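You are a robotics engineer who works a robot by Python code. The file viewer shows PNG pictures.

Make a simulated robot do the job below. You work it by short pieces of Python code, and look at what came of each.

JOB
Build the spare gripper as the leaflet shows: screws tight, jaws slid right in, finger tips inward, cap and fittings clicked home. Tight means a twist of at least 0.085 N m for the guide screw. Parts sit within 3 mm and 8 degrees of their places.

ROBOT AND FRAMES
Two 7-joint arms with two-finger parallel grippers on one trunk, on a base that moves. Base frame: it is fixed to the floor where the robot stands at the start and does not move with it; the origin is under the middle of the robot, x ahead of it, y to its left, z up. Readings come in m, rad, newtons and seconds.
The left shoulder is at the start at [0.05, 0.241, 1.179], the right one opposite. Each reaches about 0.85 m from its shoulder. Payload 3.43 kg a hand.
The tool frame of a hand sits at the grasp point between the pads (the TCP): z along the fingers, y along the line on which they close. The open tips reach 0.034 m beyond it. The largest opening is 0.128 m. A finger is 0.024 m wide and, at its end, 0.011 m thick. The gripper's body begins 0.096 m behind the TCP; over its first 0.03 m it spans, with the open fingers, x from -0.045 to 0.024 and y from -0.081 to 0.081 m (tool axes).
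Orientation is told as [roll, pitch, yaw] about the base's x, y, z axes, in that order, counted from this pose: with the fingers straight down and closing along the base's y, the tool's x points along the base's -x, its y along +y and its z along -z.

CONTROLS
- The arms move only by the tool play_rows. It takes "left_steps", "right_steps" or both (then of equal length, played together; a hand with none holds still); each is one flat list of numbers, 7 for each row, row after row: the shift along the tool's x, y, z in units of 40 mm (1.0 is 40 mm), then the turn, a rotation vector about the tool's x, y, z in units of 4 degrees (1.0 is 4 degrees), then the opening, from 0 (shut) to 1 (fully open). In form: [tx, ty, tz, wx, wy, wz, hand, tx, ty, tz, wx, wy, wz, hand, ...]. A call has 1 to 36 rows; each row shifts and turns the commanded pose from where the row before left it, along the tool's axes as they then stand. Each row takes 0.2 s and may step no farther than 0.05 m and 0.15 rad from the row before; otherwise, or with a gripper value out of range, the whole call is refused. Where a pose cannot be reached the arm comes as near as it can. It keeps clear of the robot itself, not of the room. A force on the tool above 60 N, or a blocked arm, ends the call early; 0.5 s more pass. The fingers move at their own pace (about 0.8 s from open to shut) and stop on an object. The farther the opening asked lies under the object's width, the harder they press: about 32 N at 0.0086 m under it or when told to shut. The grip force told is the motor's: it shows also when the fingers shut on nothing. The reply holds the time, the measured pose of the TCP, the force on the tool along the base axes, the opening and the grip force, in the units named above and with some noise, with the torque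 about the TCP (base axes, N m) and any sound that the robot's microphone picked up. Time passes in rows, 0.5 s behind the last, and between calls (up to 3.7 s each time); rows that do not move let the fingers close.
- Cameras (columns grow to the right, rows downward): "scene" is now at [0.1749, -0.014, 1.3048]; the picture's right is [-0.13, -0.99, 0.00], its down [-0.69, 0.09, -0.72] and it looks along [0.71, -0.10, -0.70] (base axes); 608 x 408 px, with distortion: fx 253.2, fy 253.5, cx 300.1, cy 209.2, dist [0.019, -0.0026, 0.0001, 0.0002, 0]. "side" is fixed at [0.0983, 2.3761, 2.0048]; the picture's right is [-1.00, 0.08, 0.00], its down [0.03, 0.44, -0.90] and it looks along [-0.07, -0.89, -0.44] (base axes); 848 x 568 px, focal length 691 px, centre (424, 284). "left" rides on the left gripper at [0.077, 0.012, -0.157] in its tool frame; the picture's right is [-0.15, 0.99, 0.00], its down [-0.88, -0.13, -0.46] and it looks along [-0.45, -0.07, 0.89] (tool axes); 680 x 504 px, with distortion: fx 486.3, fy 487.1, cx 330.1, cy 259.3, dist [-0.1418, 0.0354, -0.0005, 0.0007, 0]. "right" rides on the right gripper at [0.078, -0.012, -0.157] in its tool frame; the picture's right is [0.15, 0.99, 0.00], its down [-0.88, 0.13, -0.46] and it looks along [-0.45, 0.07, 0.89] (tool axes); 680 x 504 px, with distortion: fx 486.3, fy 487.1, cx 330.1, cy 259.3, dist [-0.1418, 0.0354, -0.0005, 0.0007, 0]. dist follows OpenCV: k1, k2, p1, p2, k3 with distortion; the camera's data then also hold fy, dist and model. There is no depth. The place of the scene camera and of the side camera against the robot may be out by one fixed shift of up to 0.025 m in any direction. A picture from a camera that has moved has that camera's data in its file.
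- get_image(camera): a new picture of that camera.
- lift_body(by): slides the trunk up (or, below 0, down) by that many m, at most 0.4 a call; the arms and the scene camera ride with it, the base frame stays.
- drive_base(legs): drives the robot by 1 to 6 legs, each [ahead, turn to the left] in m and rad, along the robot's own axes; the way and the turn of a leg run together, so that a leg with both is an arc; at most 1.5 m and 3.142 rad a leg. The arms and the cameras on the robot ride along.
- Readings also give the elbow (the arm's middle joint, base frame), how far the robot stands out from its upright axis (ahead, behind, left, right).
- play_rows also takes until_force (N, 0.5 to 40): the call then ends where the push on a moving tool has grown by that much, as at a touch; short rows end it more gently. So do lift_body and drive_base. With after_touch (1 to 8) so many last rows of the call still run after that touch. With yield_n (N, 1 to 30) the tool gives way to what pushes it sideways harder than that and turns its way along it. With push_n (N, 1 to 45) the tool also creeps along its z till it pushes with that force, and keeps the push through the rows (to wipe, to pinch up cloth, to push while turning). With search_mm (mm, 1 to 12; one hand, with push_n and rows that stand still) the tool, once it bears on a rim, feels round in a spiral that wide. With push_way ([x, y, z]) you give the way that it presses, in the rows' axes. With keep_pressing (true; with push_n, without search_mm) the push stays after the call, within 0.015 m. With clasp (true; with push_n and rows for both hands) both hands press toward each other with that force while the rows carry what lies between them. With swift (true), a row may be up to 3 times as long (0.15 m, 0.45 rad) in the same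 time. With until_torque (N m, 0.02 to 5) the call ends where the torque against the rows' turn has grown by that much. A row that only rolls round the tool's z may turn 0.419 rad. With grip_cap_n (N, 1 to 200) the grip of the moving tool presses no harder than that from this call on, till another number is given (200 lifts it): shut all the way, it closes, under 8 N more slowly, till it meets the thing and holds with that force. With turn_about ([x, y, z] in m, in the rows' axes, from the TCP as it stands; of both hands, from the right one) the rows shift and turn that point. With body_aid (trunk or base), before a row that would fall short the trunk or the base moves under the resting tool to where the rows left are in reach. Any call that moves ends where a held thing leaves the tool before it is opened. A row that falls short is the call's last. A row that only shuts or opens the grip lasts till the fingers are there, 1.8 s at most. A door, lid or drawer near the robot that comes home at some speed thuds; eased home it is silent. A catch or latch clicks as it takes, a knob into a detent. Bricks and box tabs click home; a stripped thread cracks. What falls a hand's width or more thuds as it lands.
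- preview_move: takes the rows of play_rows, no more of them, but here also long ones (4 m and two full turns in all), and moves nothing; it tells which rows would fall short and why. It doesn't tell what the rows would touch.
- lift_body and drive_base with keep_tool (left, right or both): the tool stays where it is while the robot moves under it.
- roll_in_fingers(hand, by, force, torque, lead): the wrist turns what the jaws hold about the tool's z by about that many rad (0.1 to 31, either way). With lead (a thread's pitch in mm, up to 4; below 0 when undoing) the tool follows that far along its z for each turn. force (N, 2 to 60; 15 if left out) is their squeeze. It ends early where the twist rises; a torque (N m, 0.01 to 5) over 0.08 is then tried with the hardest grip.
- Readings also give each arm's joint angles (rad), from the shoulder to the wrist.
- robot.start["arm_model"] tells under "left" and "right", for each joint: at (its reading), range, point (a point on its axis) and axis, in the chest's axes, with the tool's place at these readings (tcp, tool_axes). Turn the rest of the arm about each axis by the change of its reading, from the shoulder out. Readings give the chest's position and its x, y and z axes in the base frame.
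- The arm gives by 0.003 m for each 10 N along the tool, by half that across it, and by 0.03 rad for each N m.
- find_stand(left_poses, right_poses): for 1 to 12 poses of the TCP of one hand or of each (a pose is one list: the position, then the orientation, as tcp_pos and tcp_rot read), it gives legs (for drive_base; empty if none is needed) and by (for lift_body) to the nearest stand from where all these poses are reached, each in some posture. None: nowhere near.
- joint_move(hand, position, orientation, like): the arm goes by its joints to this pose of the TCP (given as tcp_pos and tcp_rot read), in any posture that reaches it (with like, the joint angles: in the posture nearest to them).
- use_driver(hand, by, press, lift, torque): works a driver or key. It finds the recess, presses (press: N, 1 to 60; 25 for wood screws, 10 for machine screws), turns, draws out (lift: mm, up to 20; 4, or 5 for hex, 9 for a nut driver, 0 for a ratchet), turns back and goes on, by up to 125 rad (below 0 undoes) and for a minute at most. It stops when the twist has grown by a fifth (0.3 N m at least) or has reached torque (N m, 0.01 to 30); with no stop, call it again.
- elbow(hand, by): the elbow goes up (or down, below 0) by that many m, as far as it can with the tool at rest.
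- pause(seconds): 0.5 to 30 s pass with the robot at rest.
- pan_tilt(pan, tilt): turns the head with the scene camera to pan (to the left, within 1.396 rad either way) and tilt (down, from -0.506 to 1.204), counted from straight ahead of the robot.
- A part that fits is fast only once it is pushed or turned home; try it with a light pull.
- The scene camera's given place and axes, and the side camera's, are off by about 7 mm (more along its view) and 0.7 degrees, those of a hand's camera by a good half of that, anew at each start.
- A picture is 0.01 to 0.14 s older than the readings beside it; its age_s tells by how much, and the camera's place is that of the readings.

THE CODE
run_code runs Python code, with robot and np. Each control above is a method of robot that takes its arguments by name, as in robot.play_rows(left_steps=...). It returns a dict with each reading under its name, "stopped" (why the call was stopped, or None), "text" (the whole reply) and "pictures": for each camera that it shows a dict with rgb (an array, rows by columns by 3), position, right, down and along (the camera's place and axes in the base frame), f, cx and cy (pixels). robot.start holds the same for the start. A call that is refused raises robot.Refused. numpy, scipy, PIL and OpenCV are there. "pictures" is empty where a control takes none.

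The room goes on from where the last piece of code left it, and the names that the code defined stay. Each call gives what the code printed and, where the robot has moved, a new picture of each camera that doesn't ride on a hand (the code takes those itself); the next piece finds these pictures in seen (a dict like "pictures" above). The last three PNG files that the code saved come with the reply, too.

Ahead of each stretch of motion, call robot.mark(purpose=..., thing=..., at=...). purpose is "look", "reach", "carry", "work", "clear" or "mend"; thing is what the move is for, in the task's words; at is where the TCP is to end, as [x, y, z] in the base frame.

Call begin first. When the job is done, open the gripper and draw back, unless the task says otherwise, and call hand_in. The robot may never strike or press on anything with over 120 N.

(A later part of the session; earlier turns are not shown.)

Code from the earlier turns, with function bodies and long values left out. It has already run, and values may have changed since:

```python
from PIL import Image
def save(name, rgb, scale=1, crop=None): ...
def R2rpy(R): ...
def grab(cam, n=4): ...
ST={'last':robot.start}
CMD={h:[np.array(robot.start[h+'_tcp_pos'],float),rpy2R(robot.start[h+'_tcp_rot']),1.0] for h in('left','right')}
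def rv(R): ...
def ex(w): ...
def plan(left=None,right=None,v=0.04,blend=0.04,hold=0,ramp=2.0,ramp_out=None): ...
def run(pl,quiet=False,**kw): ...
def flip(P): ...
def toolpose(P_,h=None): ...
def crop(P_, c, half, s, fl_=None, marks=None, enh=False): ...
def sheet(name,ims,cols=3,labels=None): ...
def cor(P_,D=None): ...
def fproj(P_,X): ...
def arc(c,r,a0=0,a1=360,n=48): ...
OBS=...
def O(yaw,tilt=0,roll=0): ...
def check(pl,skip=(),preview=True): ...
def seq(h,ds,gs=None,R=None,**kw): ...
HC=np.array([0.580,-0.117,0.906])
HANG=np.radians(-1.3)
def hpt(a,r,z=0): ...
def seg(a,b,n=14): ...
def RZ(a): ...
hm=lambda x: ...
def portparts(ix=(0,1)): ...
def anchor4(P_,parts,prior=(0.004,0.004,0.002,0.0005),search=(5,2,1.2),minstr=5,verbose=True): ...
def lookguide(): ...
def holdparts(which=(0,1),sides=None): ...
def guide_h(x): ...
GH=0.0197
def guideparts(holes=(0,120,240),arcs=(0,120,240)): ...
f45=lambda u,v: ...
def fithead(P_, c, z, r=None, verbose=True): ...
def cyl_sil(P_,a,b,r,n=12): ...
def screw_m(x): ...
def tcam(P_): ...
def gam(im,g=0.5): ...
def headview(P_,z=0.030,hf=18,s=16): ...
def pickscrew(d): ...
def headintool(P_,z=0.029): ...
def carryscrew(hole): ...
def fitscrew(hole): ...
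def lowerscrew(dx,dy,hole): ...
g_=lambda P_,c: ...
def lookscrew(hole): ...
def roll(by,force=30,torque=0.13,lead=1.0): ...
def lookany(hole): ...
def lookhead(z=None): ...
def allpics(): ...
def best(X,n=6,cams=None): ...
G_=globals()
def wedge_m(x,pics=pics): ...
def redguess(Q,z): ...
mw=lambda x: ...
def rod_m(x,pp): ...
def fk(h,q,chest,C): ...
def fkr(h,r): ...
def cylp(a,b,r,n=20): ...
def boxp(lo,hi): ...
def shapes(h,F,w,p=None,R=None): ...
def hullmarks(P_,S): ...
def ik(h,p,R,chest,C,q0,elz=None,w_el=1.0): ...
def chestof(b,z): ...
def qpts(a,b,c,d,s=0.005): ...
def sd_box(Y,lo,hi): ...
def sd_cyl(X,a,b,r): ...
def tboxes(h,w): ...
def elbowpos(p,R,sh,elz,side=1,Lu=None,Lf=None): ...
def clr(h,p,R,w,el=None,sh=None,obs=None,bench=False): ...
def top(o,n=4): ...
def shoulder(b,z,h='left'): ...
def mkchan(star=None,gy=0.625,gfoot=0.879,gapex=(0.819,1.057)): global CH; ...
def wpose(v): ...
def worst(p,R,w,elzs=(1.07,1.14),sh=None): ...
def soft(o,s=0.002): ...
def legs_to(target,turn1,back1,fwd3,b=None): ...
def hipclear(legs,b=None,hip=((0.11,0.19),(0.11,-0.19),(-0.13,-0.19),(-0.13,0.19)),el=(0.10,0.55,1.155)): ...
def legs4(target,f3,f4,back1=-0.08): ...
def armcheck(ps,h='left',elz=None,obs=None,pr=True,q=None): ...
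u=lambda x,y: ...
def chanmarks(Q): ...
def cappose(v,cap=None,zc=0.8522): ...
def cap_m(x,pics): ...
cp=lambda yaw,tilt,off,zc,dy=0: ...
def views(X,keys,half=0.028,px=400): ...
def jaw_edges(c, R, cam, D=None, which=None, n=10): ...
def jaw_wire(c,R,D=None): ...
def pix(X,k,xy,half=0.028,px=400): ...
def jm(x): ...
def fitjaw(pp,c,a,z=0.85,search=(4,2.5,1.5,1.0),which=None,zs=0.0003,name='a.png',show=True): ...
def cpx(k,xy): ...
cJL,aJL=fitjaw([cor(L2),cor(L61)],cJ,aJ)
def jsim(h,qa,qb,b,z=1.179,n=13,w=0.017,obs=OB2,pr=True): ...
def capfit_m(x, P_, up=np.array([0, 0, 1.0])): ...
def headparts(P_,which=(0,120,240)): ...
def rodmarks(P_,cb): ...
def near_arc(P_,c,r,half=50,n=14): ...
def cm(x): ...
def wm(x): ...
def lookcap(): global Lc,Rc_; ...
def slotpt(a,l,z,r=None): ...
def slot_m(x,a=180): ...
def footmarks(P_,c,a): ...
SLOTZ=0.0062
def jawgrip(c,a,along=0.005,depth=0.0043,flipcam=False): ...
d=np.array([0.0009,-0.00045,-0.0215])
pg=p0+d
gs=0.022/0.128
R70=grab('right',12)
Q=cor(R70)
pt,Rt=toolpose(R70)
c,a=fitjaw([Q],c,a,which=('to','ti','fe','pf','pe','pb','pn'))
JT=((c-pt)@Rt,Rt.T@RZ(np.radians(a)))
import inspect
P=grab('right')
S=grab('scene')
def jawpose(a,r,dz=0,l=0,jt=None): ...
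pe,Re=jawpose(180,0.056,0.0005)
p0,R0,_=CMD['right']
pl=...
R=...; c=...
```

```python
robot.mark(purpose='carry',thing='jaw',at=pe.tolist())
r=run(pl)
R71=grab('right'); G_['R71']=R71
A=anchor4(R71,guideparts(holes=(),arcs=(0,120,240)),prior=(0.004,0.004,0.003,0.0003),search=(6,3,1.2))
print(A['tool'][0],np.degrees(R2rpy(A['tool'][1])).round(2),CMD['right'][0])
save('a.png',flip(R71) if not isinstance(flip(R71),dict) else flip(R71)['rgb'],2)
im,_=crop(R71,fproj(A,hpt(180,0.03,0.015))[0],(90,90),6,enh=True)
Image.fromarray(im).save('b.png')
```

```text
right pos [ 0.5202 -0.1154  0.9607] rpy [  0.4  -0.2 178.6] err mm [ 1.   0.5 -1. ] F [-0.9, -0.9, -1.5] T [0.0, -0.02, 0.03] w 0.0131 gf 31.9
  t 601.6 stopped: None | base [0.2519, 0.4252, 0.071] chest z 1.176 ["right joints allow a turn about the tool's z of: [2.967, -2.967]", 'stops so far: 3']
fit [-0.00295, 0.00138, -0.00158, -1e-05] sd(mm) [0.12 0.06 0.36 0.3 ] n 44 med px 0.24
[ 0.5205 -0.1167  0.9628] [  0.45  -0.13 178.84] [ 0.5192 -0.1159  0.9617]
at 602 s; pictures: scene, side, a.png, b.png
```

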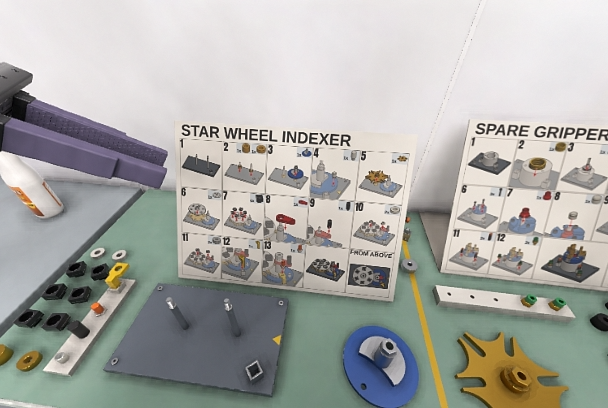

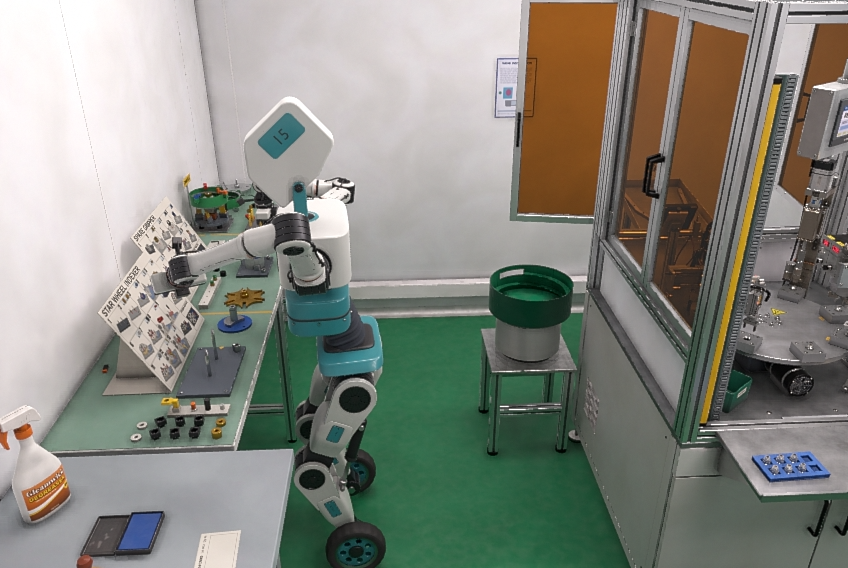

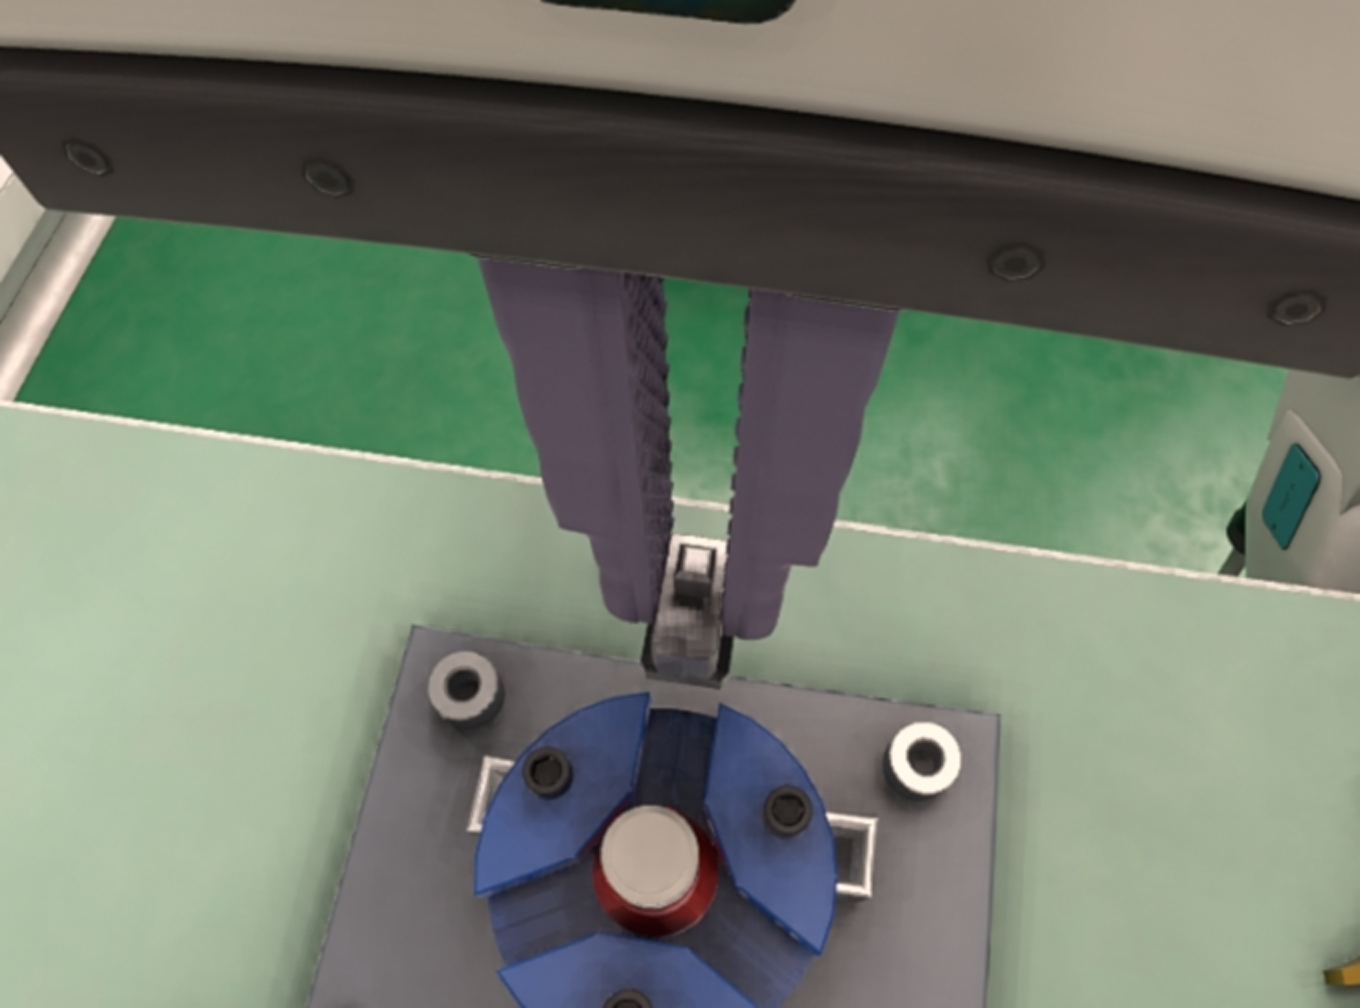

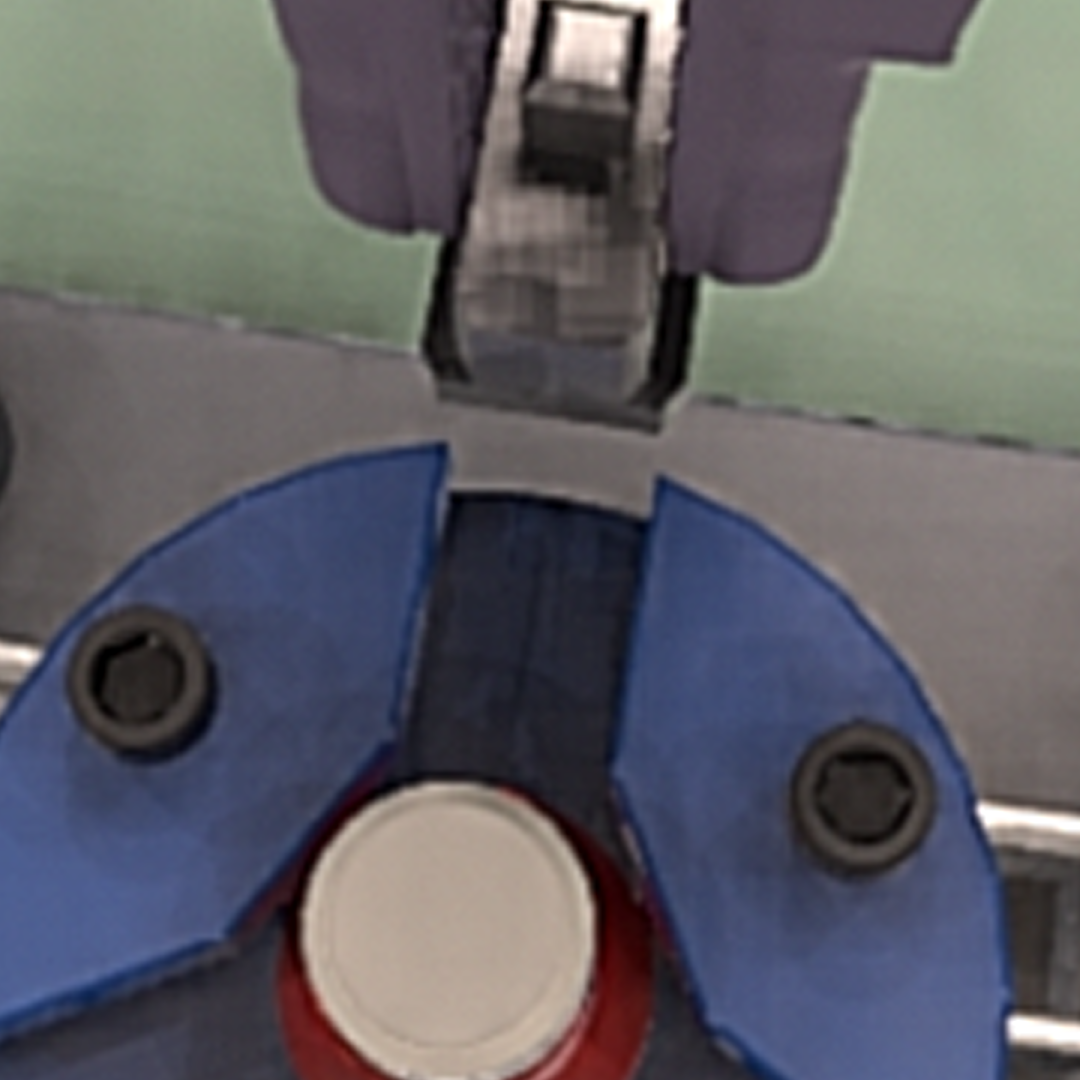

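```python
def slotparts(which=(60,180,300),r0=0.018,r1=0.034):
    return [(seg(slotpt(a,s*0.00735,GH,r0),slotpt(a,s*0.00735,GH,r1),10),) for a in which for s in(-1,1)]
def jawinslot(Pic,a,r0,dz0=0.0005,which=('fn','fe','tn','tf','pf'),zs=0.0005,pr=True):
    A=anchor4(Pic,guideparts(holes=(),arcs=(0,120,240))+slotparts(),prior=(0.004,0.004,0.003,0.002),search=(6,3,1.2))
    p,R=A['tool']; c=p+R@JT[0]; Rj=RZ(HANG+np.radians(a)); loc=(c-HC)@Rj
    print('by tool: r,l,dz mm',((loc-[0,0,SLOTZ])*1e3).round(2),'rpy',np.degrees(R2rpy(R)).round(2))
    return A,c,R
A,c,R=jawinslot(R71,180,0.056)
Rj=R@JT[1]
marks=[fproj(A,e) for e in jaw_wire(c,Rj)]+[fproj(A,p[0]) for p in slotparts()+guideparts(holes=())]+[fproj(A,arc(HC+[0,0,SLOTZ],0.036,165,195,12))]
im,_=crop(R71,fproj(A,hpt(180,0.043,0.015))[0],(60,70),9,enh=True,marks=marks)
im2,_=crop(R71,fproj(A,hpt(180,0.043,0.015))[0],(60,70),9,enh=True)
sheet('b.png',[im[:,140:-140],im2[:,140:-140]],2)
```

```text
fit [-0.00246, 0.00146, -0.00013, -0.00151] sd(mm) [0.06 0.04 0.24 0.15] n 75 med px 0.19
by tool: r,l,dz mm [55.23  2.1   0.07] rpy [  0.45  -0.13 179.71]
at 602 s; pictures: b.png
```

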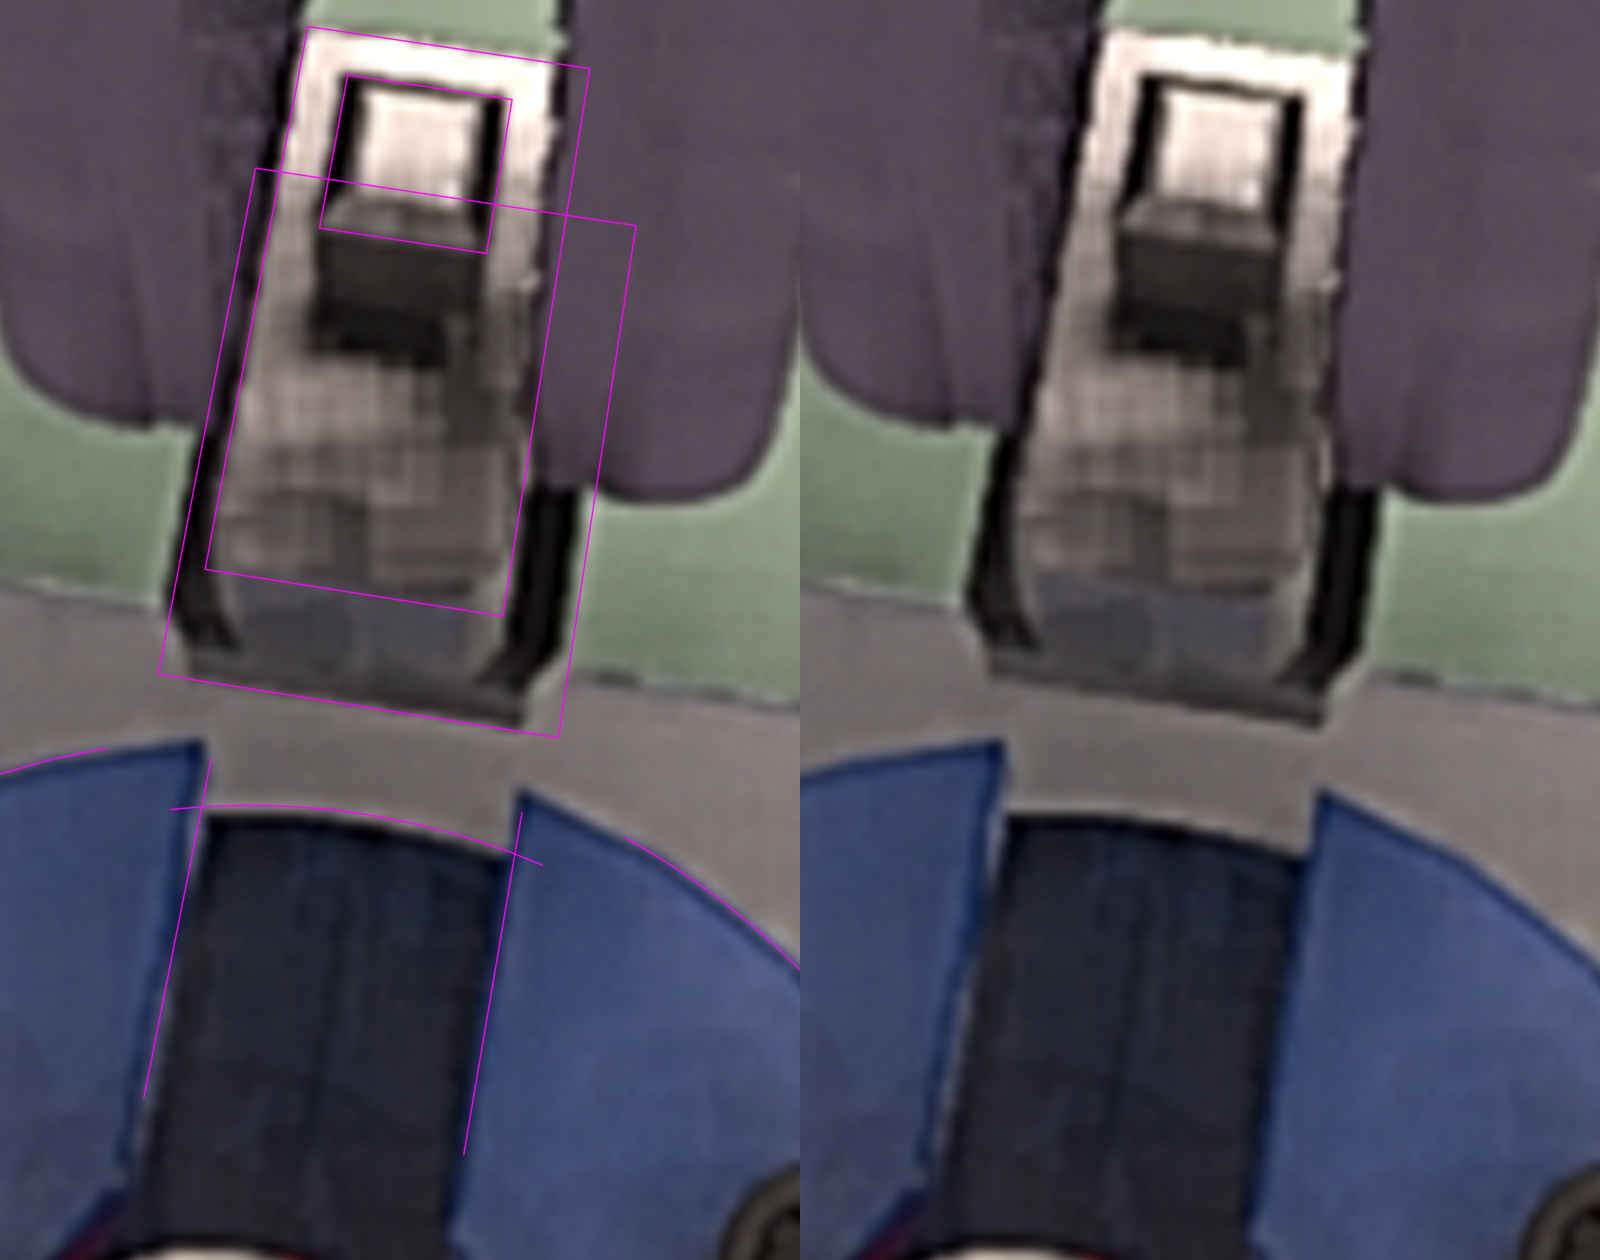

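```python
for nm,parts in (('arcs+ports',guideparts(holes=())+portparts()),('ports',portparts()),('all',guideparts(holes=())+portparts()+slotparts((60,300)))):
    A=anchor4(R71,parts,prior=(0.004,0.004,0.003,0.002),search=(6,3,1.2))
    p,R=A['tool']; c=p+R@JT[0]; Rj=RZ(HANG+np.pi); loc=(c-HC)@Rj
    print(nm,'r,l,dz mm',((loc-[0,0,SLOTZ])*1e3).round(2),'rpy',np.degrees(R2rpy(R)).round(2))
A=anchor4(R71,guideparts(holes=())+portparts(),prior=(0.004,0.004,0.003,0.002),search=(6,3,1.2))
marks=[fproj(A,p[0]) for p in slotparts(r1=0.0352)+guideparts(holes=())+portparts()]+[fproj(A,arc(HC+[0,0,SLOTZ],0.036,165,195,12))]
im,mp=crop(R71,fproj(A,hpt(180,0.016,0.015))[0],(140,95),6,enh=True,marks=marks)
Image.fromarray(im).save('b.png')
```

```text
fit [-0.00249, 0.00148, -0.00018, 0.00015] sd(mm) [0.07 0.04 0.2  0.08] n 112 med px 0.2
arcs+ports r,l,dz mm [55.22  1.2   0.12] rpy [  0.45  -0.13 178.75]
fit [-0.00252, 0.00147, -0.00016, 0.00016] sd(mm) [0.08 0.07 0.23 0.09] n 76 med px 0.23
ports r,l,dz mm [55.2   1.18  0.11] rpy [  0.45  -0.13 178.75]
fit [-0.00258, 0.00147, -0.00032, 0.00017] sd(mm) [0.06 0.04 0.18 0.08] n 130 med px 0.2
all r,l,dz mm [55.14  1.18  0.27] rpy [  0.45  -0.13 178.74]
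fit [-0.00249, 0.00148, -0.00018, 0.00015] sd(mm) [0.07 0.04 0.2  0.08] n 112 med px 0.2
at 602 s; pictures: b.png
```

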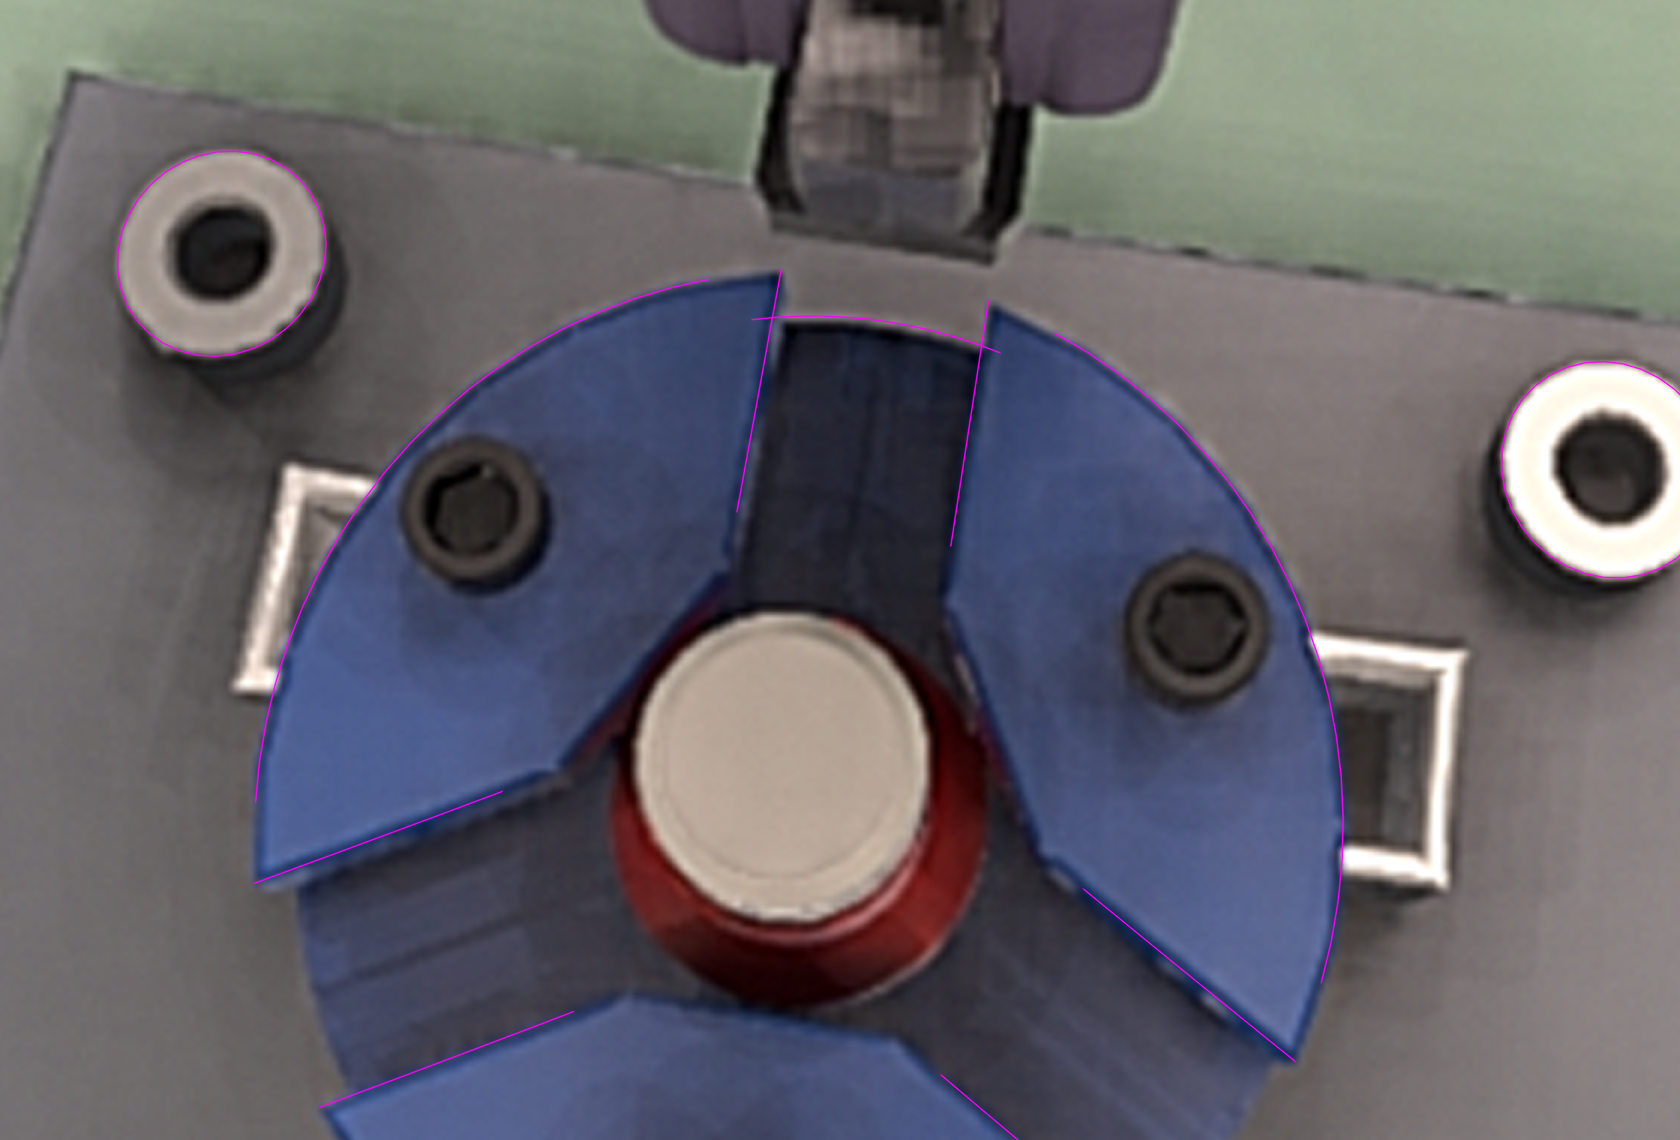

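```python
u=RZ(HANG+np.pi)@np.array([1.,0,0]); lat=RZ(HANG+np.pi)@np.array([0,1.,0])
p0=CMD['right'][0].copy(); Rc=CMD['right'][1].copy()
cor0=-lat*0.0014+np.array([0,0,0.0003])
ds=[cor0*0.7-u*0.001,cor0-u*0.0025]+[cor0-u*(0.0025+0.002*k) for k in range(1,7)]+[cor0-u*(0.0145+0.004*k) for k in range(1,4)]+[cor0-u*(0.0265+0.0015*k) for k in range(1,4)]
robot.mark(purpose='work',thing='jaw',at=(p0+ds[-1]).tolist())
r=seq('right',ds,until_force=5)
print(r['text'].split('\n')[-3:])
R72=grab('right'); G_['R72']=R72
def jawrel(Pic,a,parts=None,half=(75,85),name='b.png',s=6):
    A=anchor4(Pic,parts or guideparts(holes=())+portparts(),prior=(0.004,0.004,0.003,0.001),search=(6,3,1.2))
    p,R=A['tool']; c=p+R@JT[0]; Rj=RZ(HANG+np.radians(a)); loc=(c-HC)@Rj
    print('r,l,dz mm',((loc-[0,0,SLOTZ])*1e3).round(2),'rpy',np.degrees(R2rpy(R)).round(2))
    marks=[fproj(A,e) for e in jaw_wire(c,R@JT[1])]+[fproj(A,p_[0]) for p_ in slotparts(r1=0.0352)+guideparts(holes=())]
    cc=fproj(A,(c+hpt(a,0.02,0.015))/2+[0,0,0.005])[0]
    sheet(name,[crop(Pic,cc,(half[0]*0.9,half[1]),s,enh=True,marks=m)[0] for m in(marks,None)],2)
    return A,loc
A,loc=jawrel(R72,180)
```

```text
right pos [ 0.5488 -0.115   0.9612] rpy [  0.   -0.5 178.7] err mm [-1.4  0.2 -0.8] F [-1.7, 0.4, 0.7] T [0.02, 0.1, 0.03] w 0.0131 gf 32.4
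  t 604.8 stopped: None | base [0.2519, 0.4252, 0.071] chest z 1.176 ["right joints allow a turn about the tool's z of: [2.793, -2.967]", 'stops so far: 3']
['chest axes: [[0.9972, 0.0751, 0.0003], [-0.0751, 0.9972, 0.0], [-0.0003, 0.0, 1.0]]', 'head pan, tilt: [0.019, 0.721]', 'stops so far: 3']
fit [-0.00152, 0.0006, 0.00037, 0.00021] sd(mm) [0.07 0.04 0.16 0.08] n 118 med px 0.18
r,l,dz mm [25.6  -0.04  0.29] rpy [ -0.03  -0.3  178.65]
at 605 s; pictures: scene, side, b.png
```

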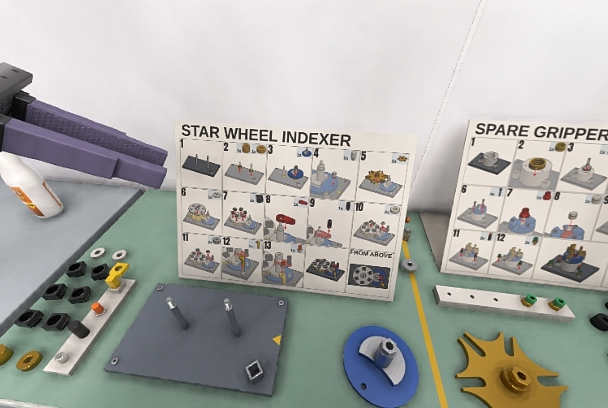

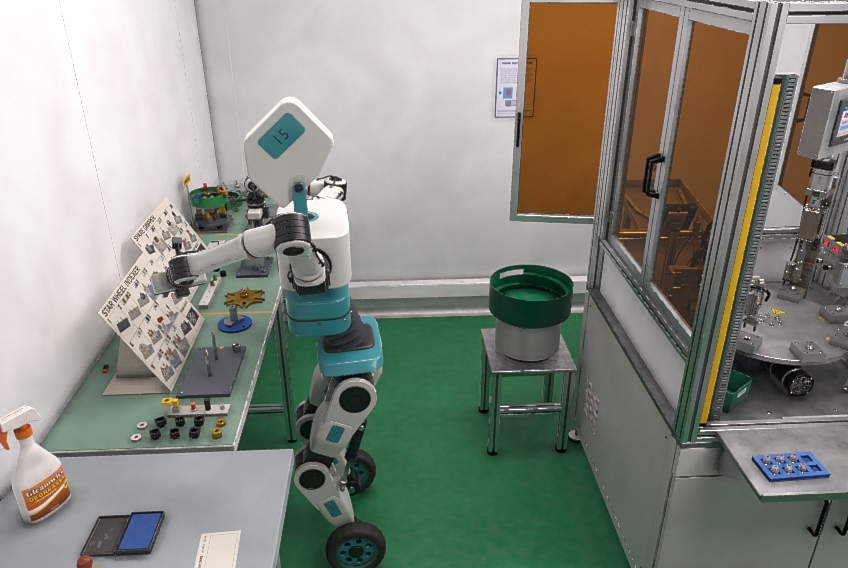

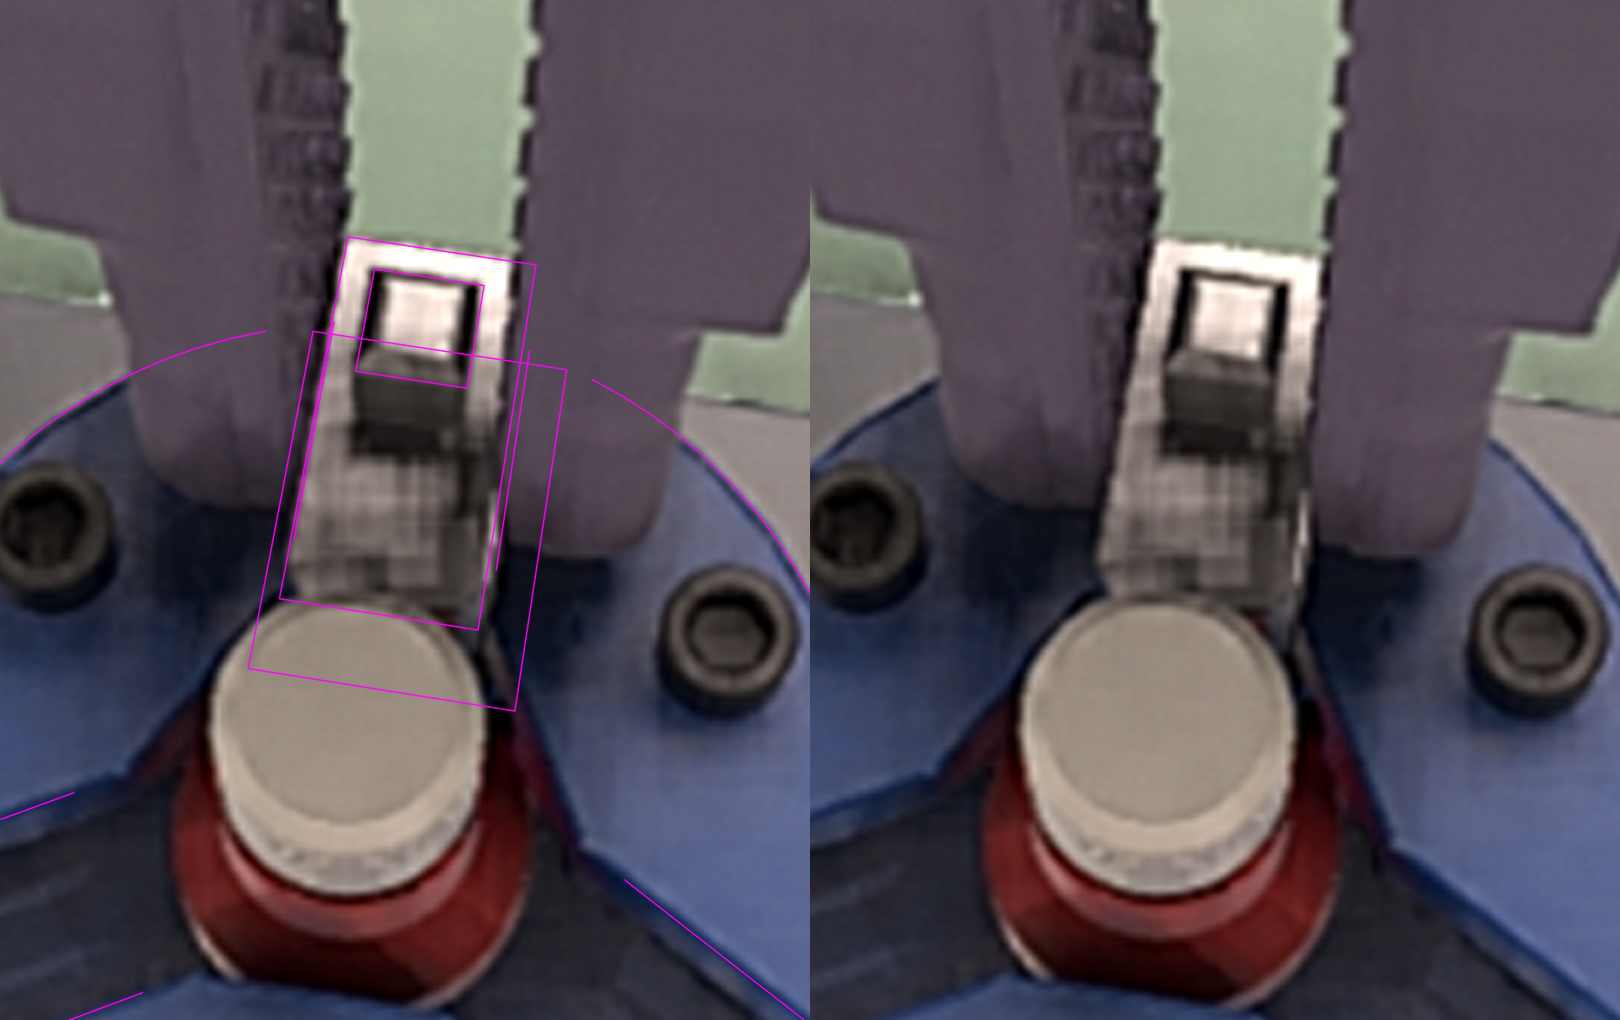

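```python
r=seq('right',[-u*0.0008,-u*0.0015,-u*0.0015,-u*0.0015,-u*0.0015])
R73=grab('right'); G_['R73']=R73
A,loc=jawrel(R73,180)
```

```text
right pos [ 0.5493 -0.1149  0.9613] rpy [ -0.1  -0.9 178.6] err mm [-2.4  0.3 -0.7] F [-6.1, -0.3, 1.1] T [-0.05, 0.23, -0.04] w 0.0131 gf 32.2
  t 605.9 stopped: None | base [0.2519, 0.4252, 0.071] chest z 1.1745 ["right joints allow a turn about the tool's z of: [2.793, -2.967]", 'stops so far: 3']
fit [-0.00273, 0.00037, 0.0005, 0.00029] sd(mm) [0.06 0.04 0.16 0.08] n 117 med px 0.19
r,l,dz mm [25.61  0.01  0.18] rpy [  0.04  -0.84 178.6 ]
at 606 s; pictures: scene, side, b.png
```

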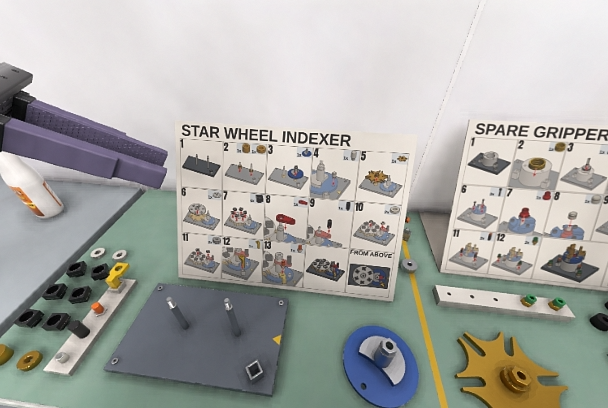

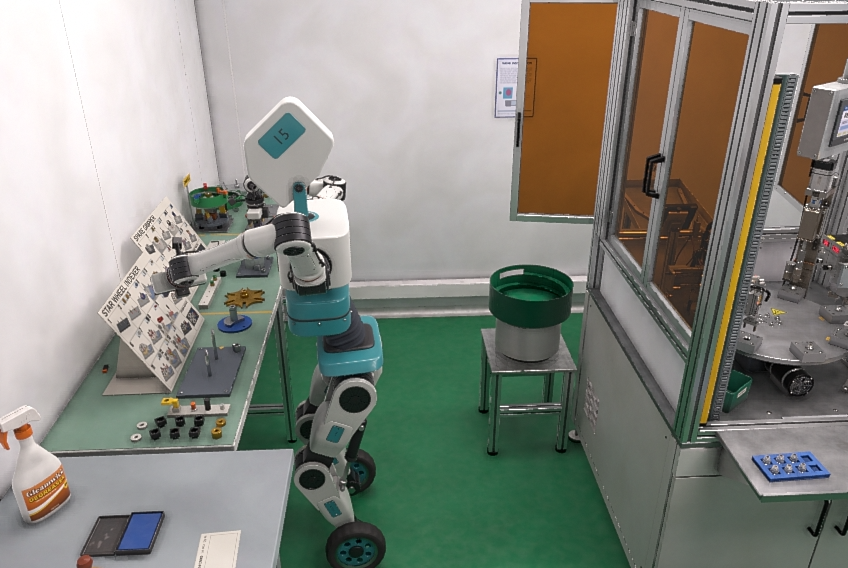

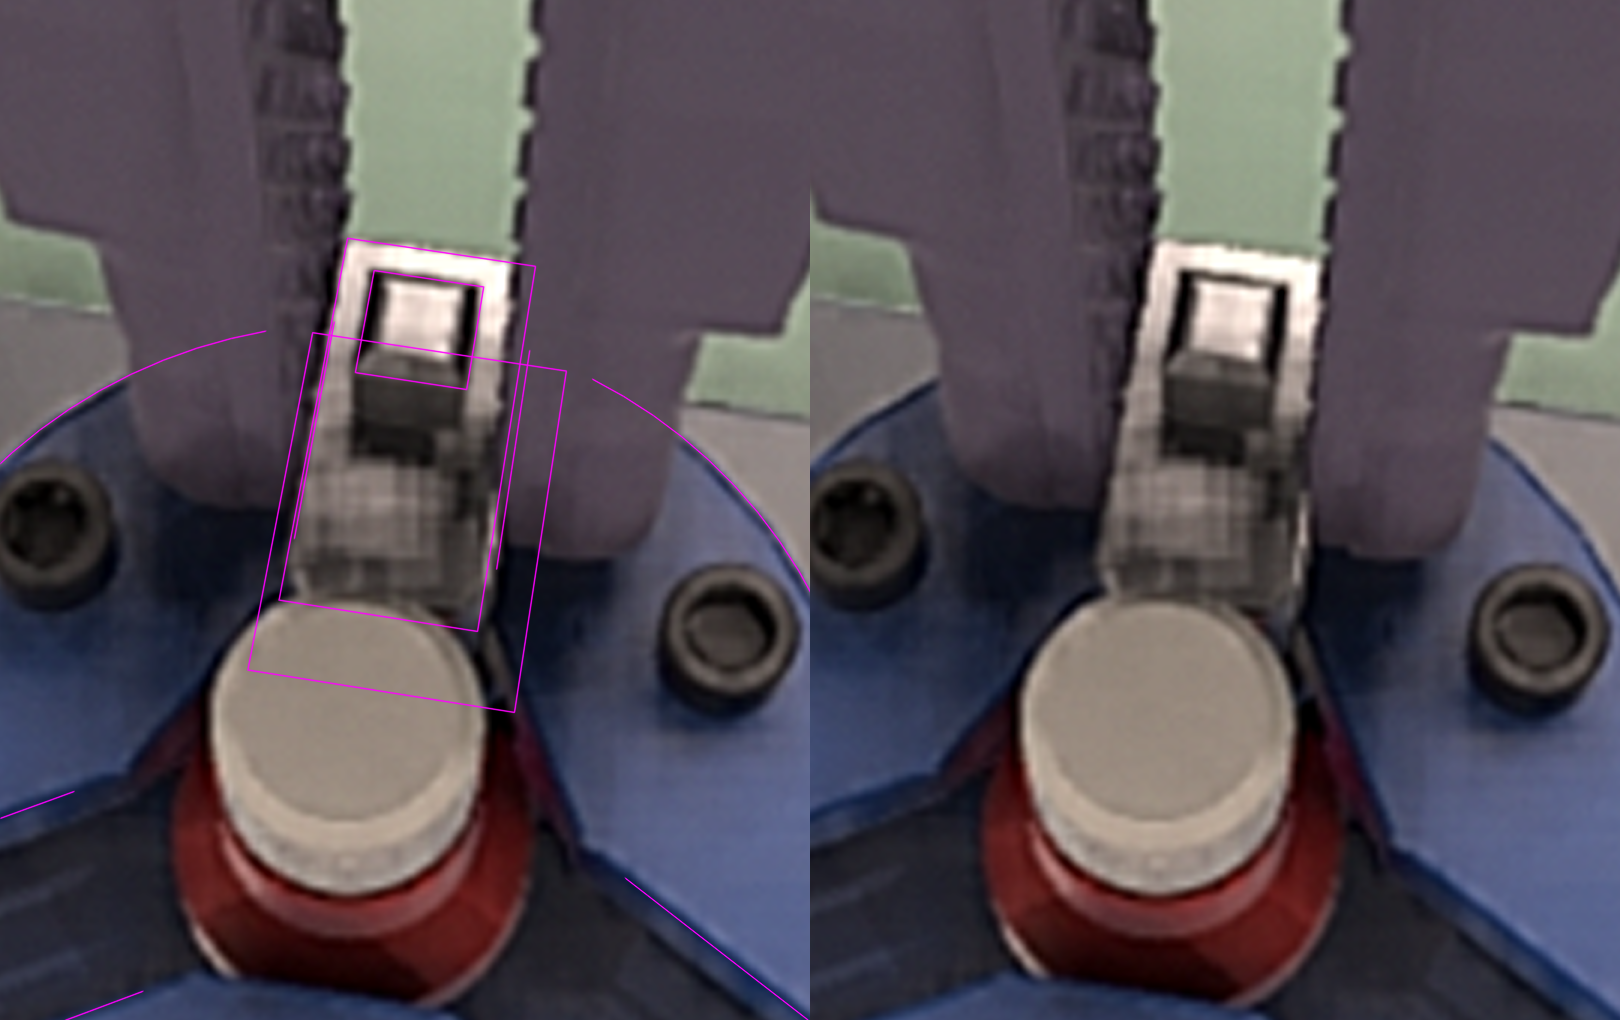

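```python
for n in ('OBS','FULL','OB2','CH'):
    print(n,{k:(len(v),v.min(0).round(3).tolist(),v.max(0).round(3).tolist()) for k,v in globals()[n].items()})
print(cJL,aJL)
print({k:(a.round(3).tolist(),b.round(3).tolist()) for k,(a,b) in tboxes('right',0.03).items()})
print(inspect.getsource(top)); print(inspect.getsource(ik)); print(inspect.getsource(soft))
print(best(np.array([0.8677,0.2397,0.86]),8))
```

```text
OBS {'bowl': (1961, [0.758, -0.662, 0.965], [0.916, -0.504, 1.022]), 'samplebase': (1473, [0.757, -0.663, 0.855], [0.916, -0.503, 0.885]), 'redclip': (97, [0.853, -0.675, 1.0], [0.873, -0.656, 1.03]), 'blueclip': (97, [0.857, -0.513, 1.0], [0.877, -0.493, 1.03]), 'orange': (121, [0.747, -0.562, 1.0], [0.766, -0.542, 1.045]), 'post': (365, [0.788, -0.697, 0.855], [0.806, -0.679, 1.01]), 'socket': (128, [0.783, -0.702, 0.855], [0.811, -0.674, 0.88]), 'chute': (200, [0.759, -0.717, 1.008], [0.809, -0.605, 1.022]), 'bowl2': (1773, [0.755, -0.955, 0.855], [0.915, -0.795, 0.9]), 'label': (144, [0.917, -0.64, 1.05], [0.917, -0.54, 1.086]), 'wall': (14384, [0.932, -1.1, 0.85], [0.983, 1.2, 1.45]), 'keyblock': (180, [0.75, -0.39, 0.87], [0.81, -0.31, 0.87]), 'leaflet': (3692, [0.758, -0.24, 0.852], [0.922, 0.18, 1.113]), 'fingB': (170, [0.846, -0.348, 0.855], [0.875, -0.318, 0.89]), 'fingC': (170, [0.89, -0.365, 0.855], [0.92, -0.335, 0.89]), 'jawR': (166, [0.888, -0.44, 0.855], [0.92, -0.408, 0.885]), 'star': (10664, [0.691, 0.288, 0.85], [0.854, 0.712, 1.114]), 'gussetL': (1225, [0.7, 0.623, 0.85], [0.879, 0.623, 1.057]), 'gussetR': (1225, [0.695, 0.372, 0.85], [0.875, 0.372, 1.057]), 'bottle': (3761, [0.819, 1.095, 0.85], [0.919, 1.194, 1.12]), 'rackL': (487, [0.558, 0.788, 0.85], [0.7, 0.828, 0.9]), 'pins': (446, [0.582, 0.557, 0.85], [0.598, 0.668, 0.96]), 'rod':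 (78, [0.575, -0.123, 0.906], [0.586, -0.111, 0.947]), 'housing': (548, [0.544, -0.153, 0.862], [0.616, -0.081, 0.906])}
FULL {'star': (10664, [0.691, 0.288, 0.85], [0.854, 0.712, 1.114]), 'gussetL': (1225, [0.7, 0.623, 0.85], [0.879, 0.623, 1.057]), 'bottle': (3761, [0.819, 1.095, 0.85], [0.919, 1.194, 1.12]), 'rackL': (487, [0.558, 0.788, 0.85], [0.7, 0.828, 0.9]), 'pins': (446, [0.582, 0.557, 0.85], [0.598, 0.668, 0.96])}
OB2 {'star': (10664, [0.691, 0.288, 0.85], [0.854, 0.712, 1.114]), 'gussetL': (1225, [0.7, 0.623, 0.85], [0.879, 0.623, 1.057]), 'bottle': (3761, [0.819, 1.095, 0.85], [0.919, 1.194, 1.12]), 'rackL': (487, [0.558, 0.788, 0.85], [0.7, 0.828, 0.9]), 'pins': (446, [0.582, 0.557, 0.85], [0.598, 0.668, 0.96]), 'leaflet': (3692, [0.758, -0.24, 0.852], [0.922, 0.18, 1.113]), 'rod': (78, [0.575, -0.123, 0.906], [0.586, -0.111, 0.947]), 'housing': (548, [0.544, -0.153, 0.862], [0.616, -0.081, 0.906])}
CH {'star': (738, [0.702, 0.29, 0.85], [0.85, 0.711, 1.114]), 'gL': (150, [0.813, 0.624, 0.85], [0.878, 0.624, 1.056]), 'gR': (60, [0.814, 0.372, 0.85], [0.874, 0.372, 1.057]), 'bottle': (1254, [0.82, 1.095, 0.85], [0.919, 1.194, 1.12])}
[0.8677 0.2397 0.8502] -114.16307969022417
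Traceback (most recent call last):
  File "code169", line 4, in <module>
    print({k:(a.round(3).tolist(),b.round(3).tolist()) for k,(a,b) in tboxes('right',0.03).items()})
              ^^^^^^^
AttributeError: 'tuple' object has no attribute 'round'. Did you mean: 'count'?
at 606 s; pictures: none, as the robot has not moved
```

```python
print({k:(np.round(a,3).tolist(),np.round(b,3).tolist()) for k,(a,b) in tboxes('right',0.03).items()})
X=np.array([0.8677,0.2397,0.86]); b=best(X,8); print(b)
sheet('a.png',views(X,[k for _,k in b],half=0.045),4,[k for _,k in b])
```

```text
{'body': ([-0.024, -0.06, -0.148], [0.024, 0.06, -0.096]), 'motor': ([-0.045, -0.02, -0.148], [0.0, 0.02, -0.096]), 'cam': ([0.06, -0.029, -0.192], [0.1, 0.005, -0.15]), 'brk': ([0.03, -0.015, -0.195], [0.07, 0.007, -0.16]), 'tip+': ([-0.012, 0.015, 0.005], [0.012, 0.027, 0.034]), 'fin+': ([-0.012, 0.015, -0.096], [0.012, 0.033, 0.005]), 'tip-': ([-0.012, -0.027, 0.005], [0.012, -0.015, 0.034]), 'fin-': ([-0.012, -0.033, -0.096], [0.012, -0.015, 0.005])}
[(0.62, 'L49'), (0.66, 'L41'), (0.66, 'L48'), (0.7, 'L29'), (0.7, 'L30'), (0.7, 'L40'), (0.75, 'L24'), (0.75, 'L28')]
at 606 s; pictures: a.png
```

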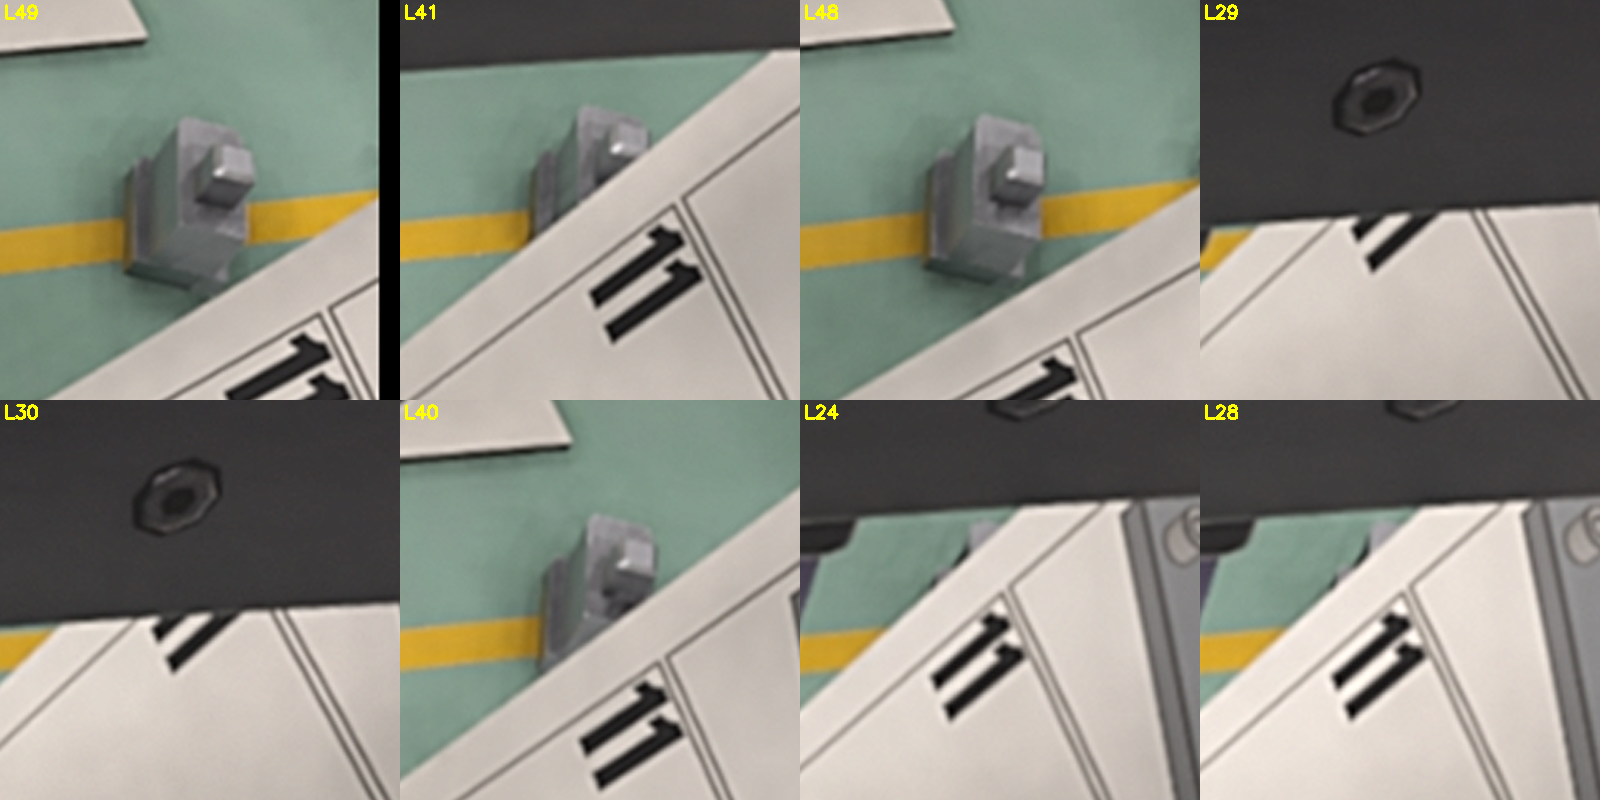

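```python
GAP={k:OBS[k] for k in('star','gussetR','leaflet')}
def gridq(c0,c1,c2,c3,d=0.004):
    c0,c1,c2,c3=map(np.array,(c0,c1,c2,c3)); n=int(np.linalg.norm(c1-c0)/d)+2; m=int(np.linalg.norm(c3-c0)/d)+2
    s,t=np.meshgrid(np.linspace(0,1,n),np.linspace(0,1,m)); s=s.reshape(-1,1); t=t.reshape(-1,1)
    return (1-t)*((1-s)*c0+s*c1)+t*((1-s)*c3+s*c2)
GAP={'star':gridq((0.693,0.29,0.85),(0.696,0.43,0.85),(0.844,0.43,1.114),(0.841,0.29,1.114)),'gR':CH['gR'],
     'spare':gridq((0.772,0.18,0.85),(0.769,0.04,0.85),(0.917,0.04,1.113),(0.920,0.18,1.113))}
for al in(0.005,0.0,-0.003):
  for yaw in(-114,):
    p,R=jawgrip(cJL,yaw,along=al); print(al,p.round(4))
    for elz in(1.05,1.15,1.25):
        armcheck([(p,R,0.2)],'right',elz=elz,obs=GAP)
r=ST['last']; print(r['right_joint angles'],r['right_elbow'])
```

```text
0.005 [0.8657 0.2351 0.8992]
0 0.0 [0.599, 0.124, 1.051] [('motor/spare', 5.9), ('body/star', 17.2), ('body/spare', 18.9)] [1.09, 0.32, -0.64, 1.05, -2.39, 1.9, -0.71]
0 0.0 [0.61, 0.077, 1.15] [('motor/spare', 5.9), ('body/star', 17.2), ('body/spare', 18.9)] [1.48, 0.51, -1.54, 1.05, -1.64, 1.52, -0.53]
0 0.0 [0.614, 0.116, 1.249] [('motor/spare', 5.9), ('body/star', 17.2), ('body/spare', 18.9)] [1.87, 0.35, -2.41, 1.05, -0.91, 1.14, -0.65]
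0.0 [0.8677 0.2397 0.8992]
0 0.0 [0.6, 0.13, 1.052] [('motor/spare', 10.4), ('body/star', 17.0), ('wrist/star', 19.7)] [1.09, 0.3, -0.63, 1.03, -2.41, 1.9, -0.72]
0 0.0 [0.612, 0.082, 1.15] [('motor/spare', 10.4), ('body/star', 17.0), ('wrist/star', 19.8)] [1.48, 0.49, -1.54, 1.03, -1.63, 1.52, -0.53]
0 0.0 [0.615, 0.122, 1.249] [('motor/spare', 10.4), ('body/star', 17.0), ('wrist/star', 19.9)] [1.87, 0.33, -2.42, 1.03, -0.88, 1.14, -0.66]
-0.003 [0.8689 0.2424 0.8992]
0 0.0 [0.601, 0.134, 1.052] [('motor/spare', 13.2), ('body/star', 17.0), ('wrist/star', 17.6)] [1.1, 0.28, -0.62, 1.02, -2.42, 1.9, -0.72]
0 0.0 [0.613, 0.085, 1.15] [('motor/spare', 13.2), ('body/star', 17.0), ('wrist/star', 18.2)] [1.48, 0.48, -1.54, 1.02, -1.63, 1.52, -0.53]
0 0.0 [0.616, 0.125, 1.249] [('motor/spare', 13.2), ('body/star', 17.0), ('wrist/star', 17.9)] [1.87, 0.32, -2.43, 1.02, -0.87, 1.14, -0.66]
[1.707, 1.93, -1.592, 1.918, -1.578, 1.703, 0.089] [0.2583, -0.1138, 1.1598]
at 606 s; pictures: none, as the robot has not moved
```

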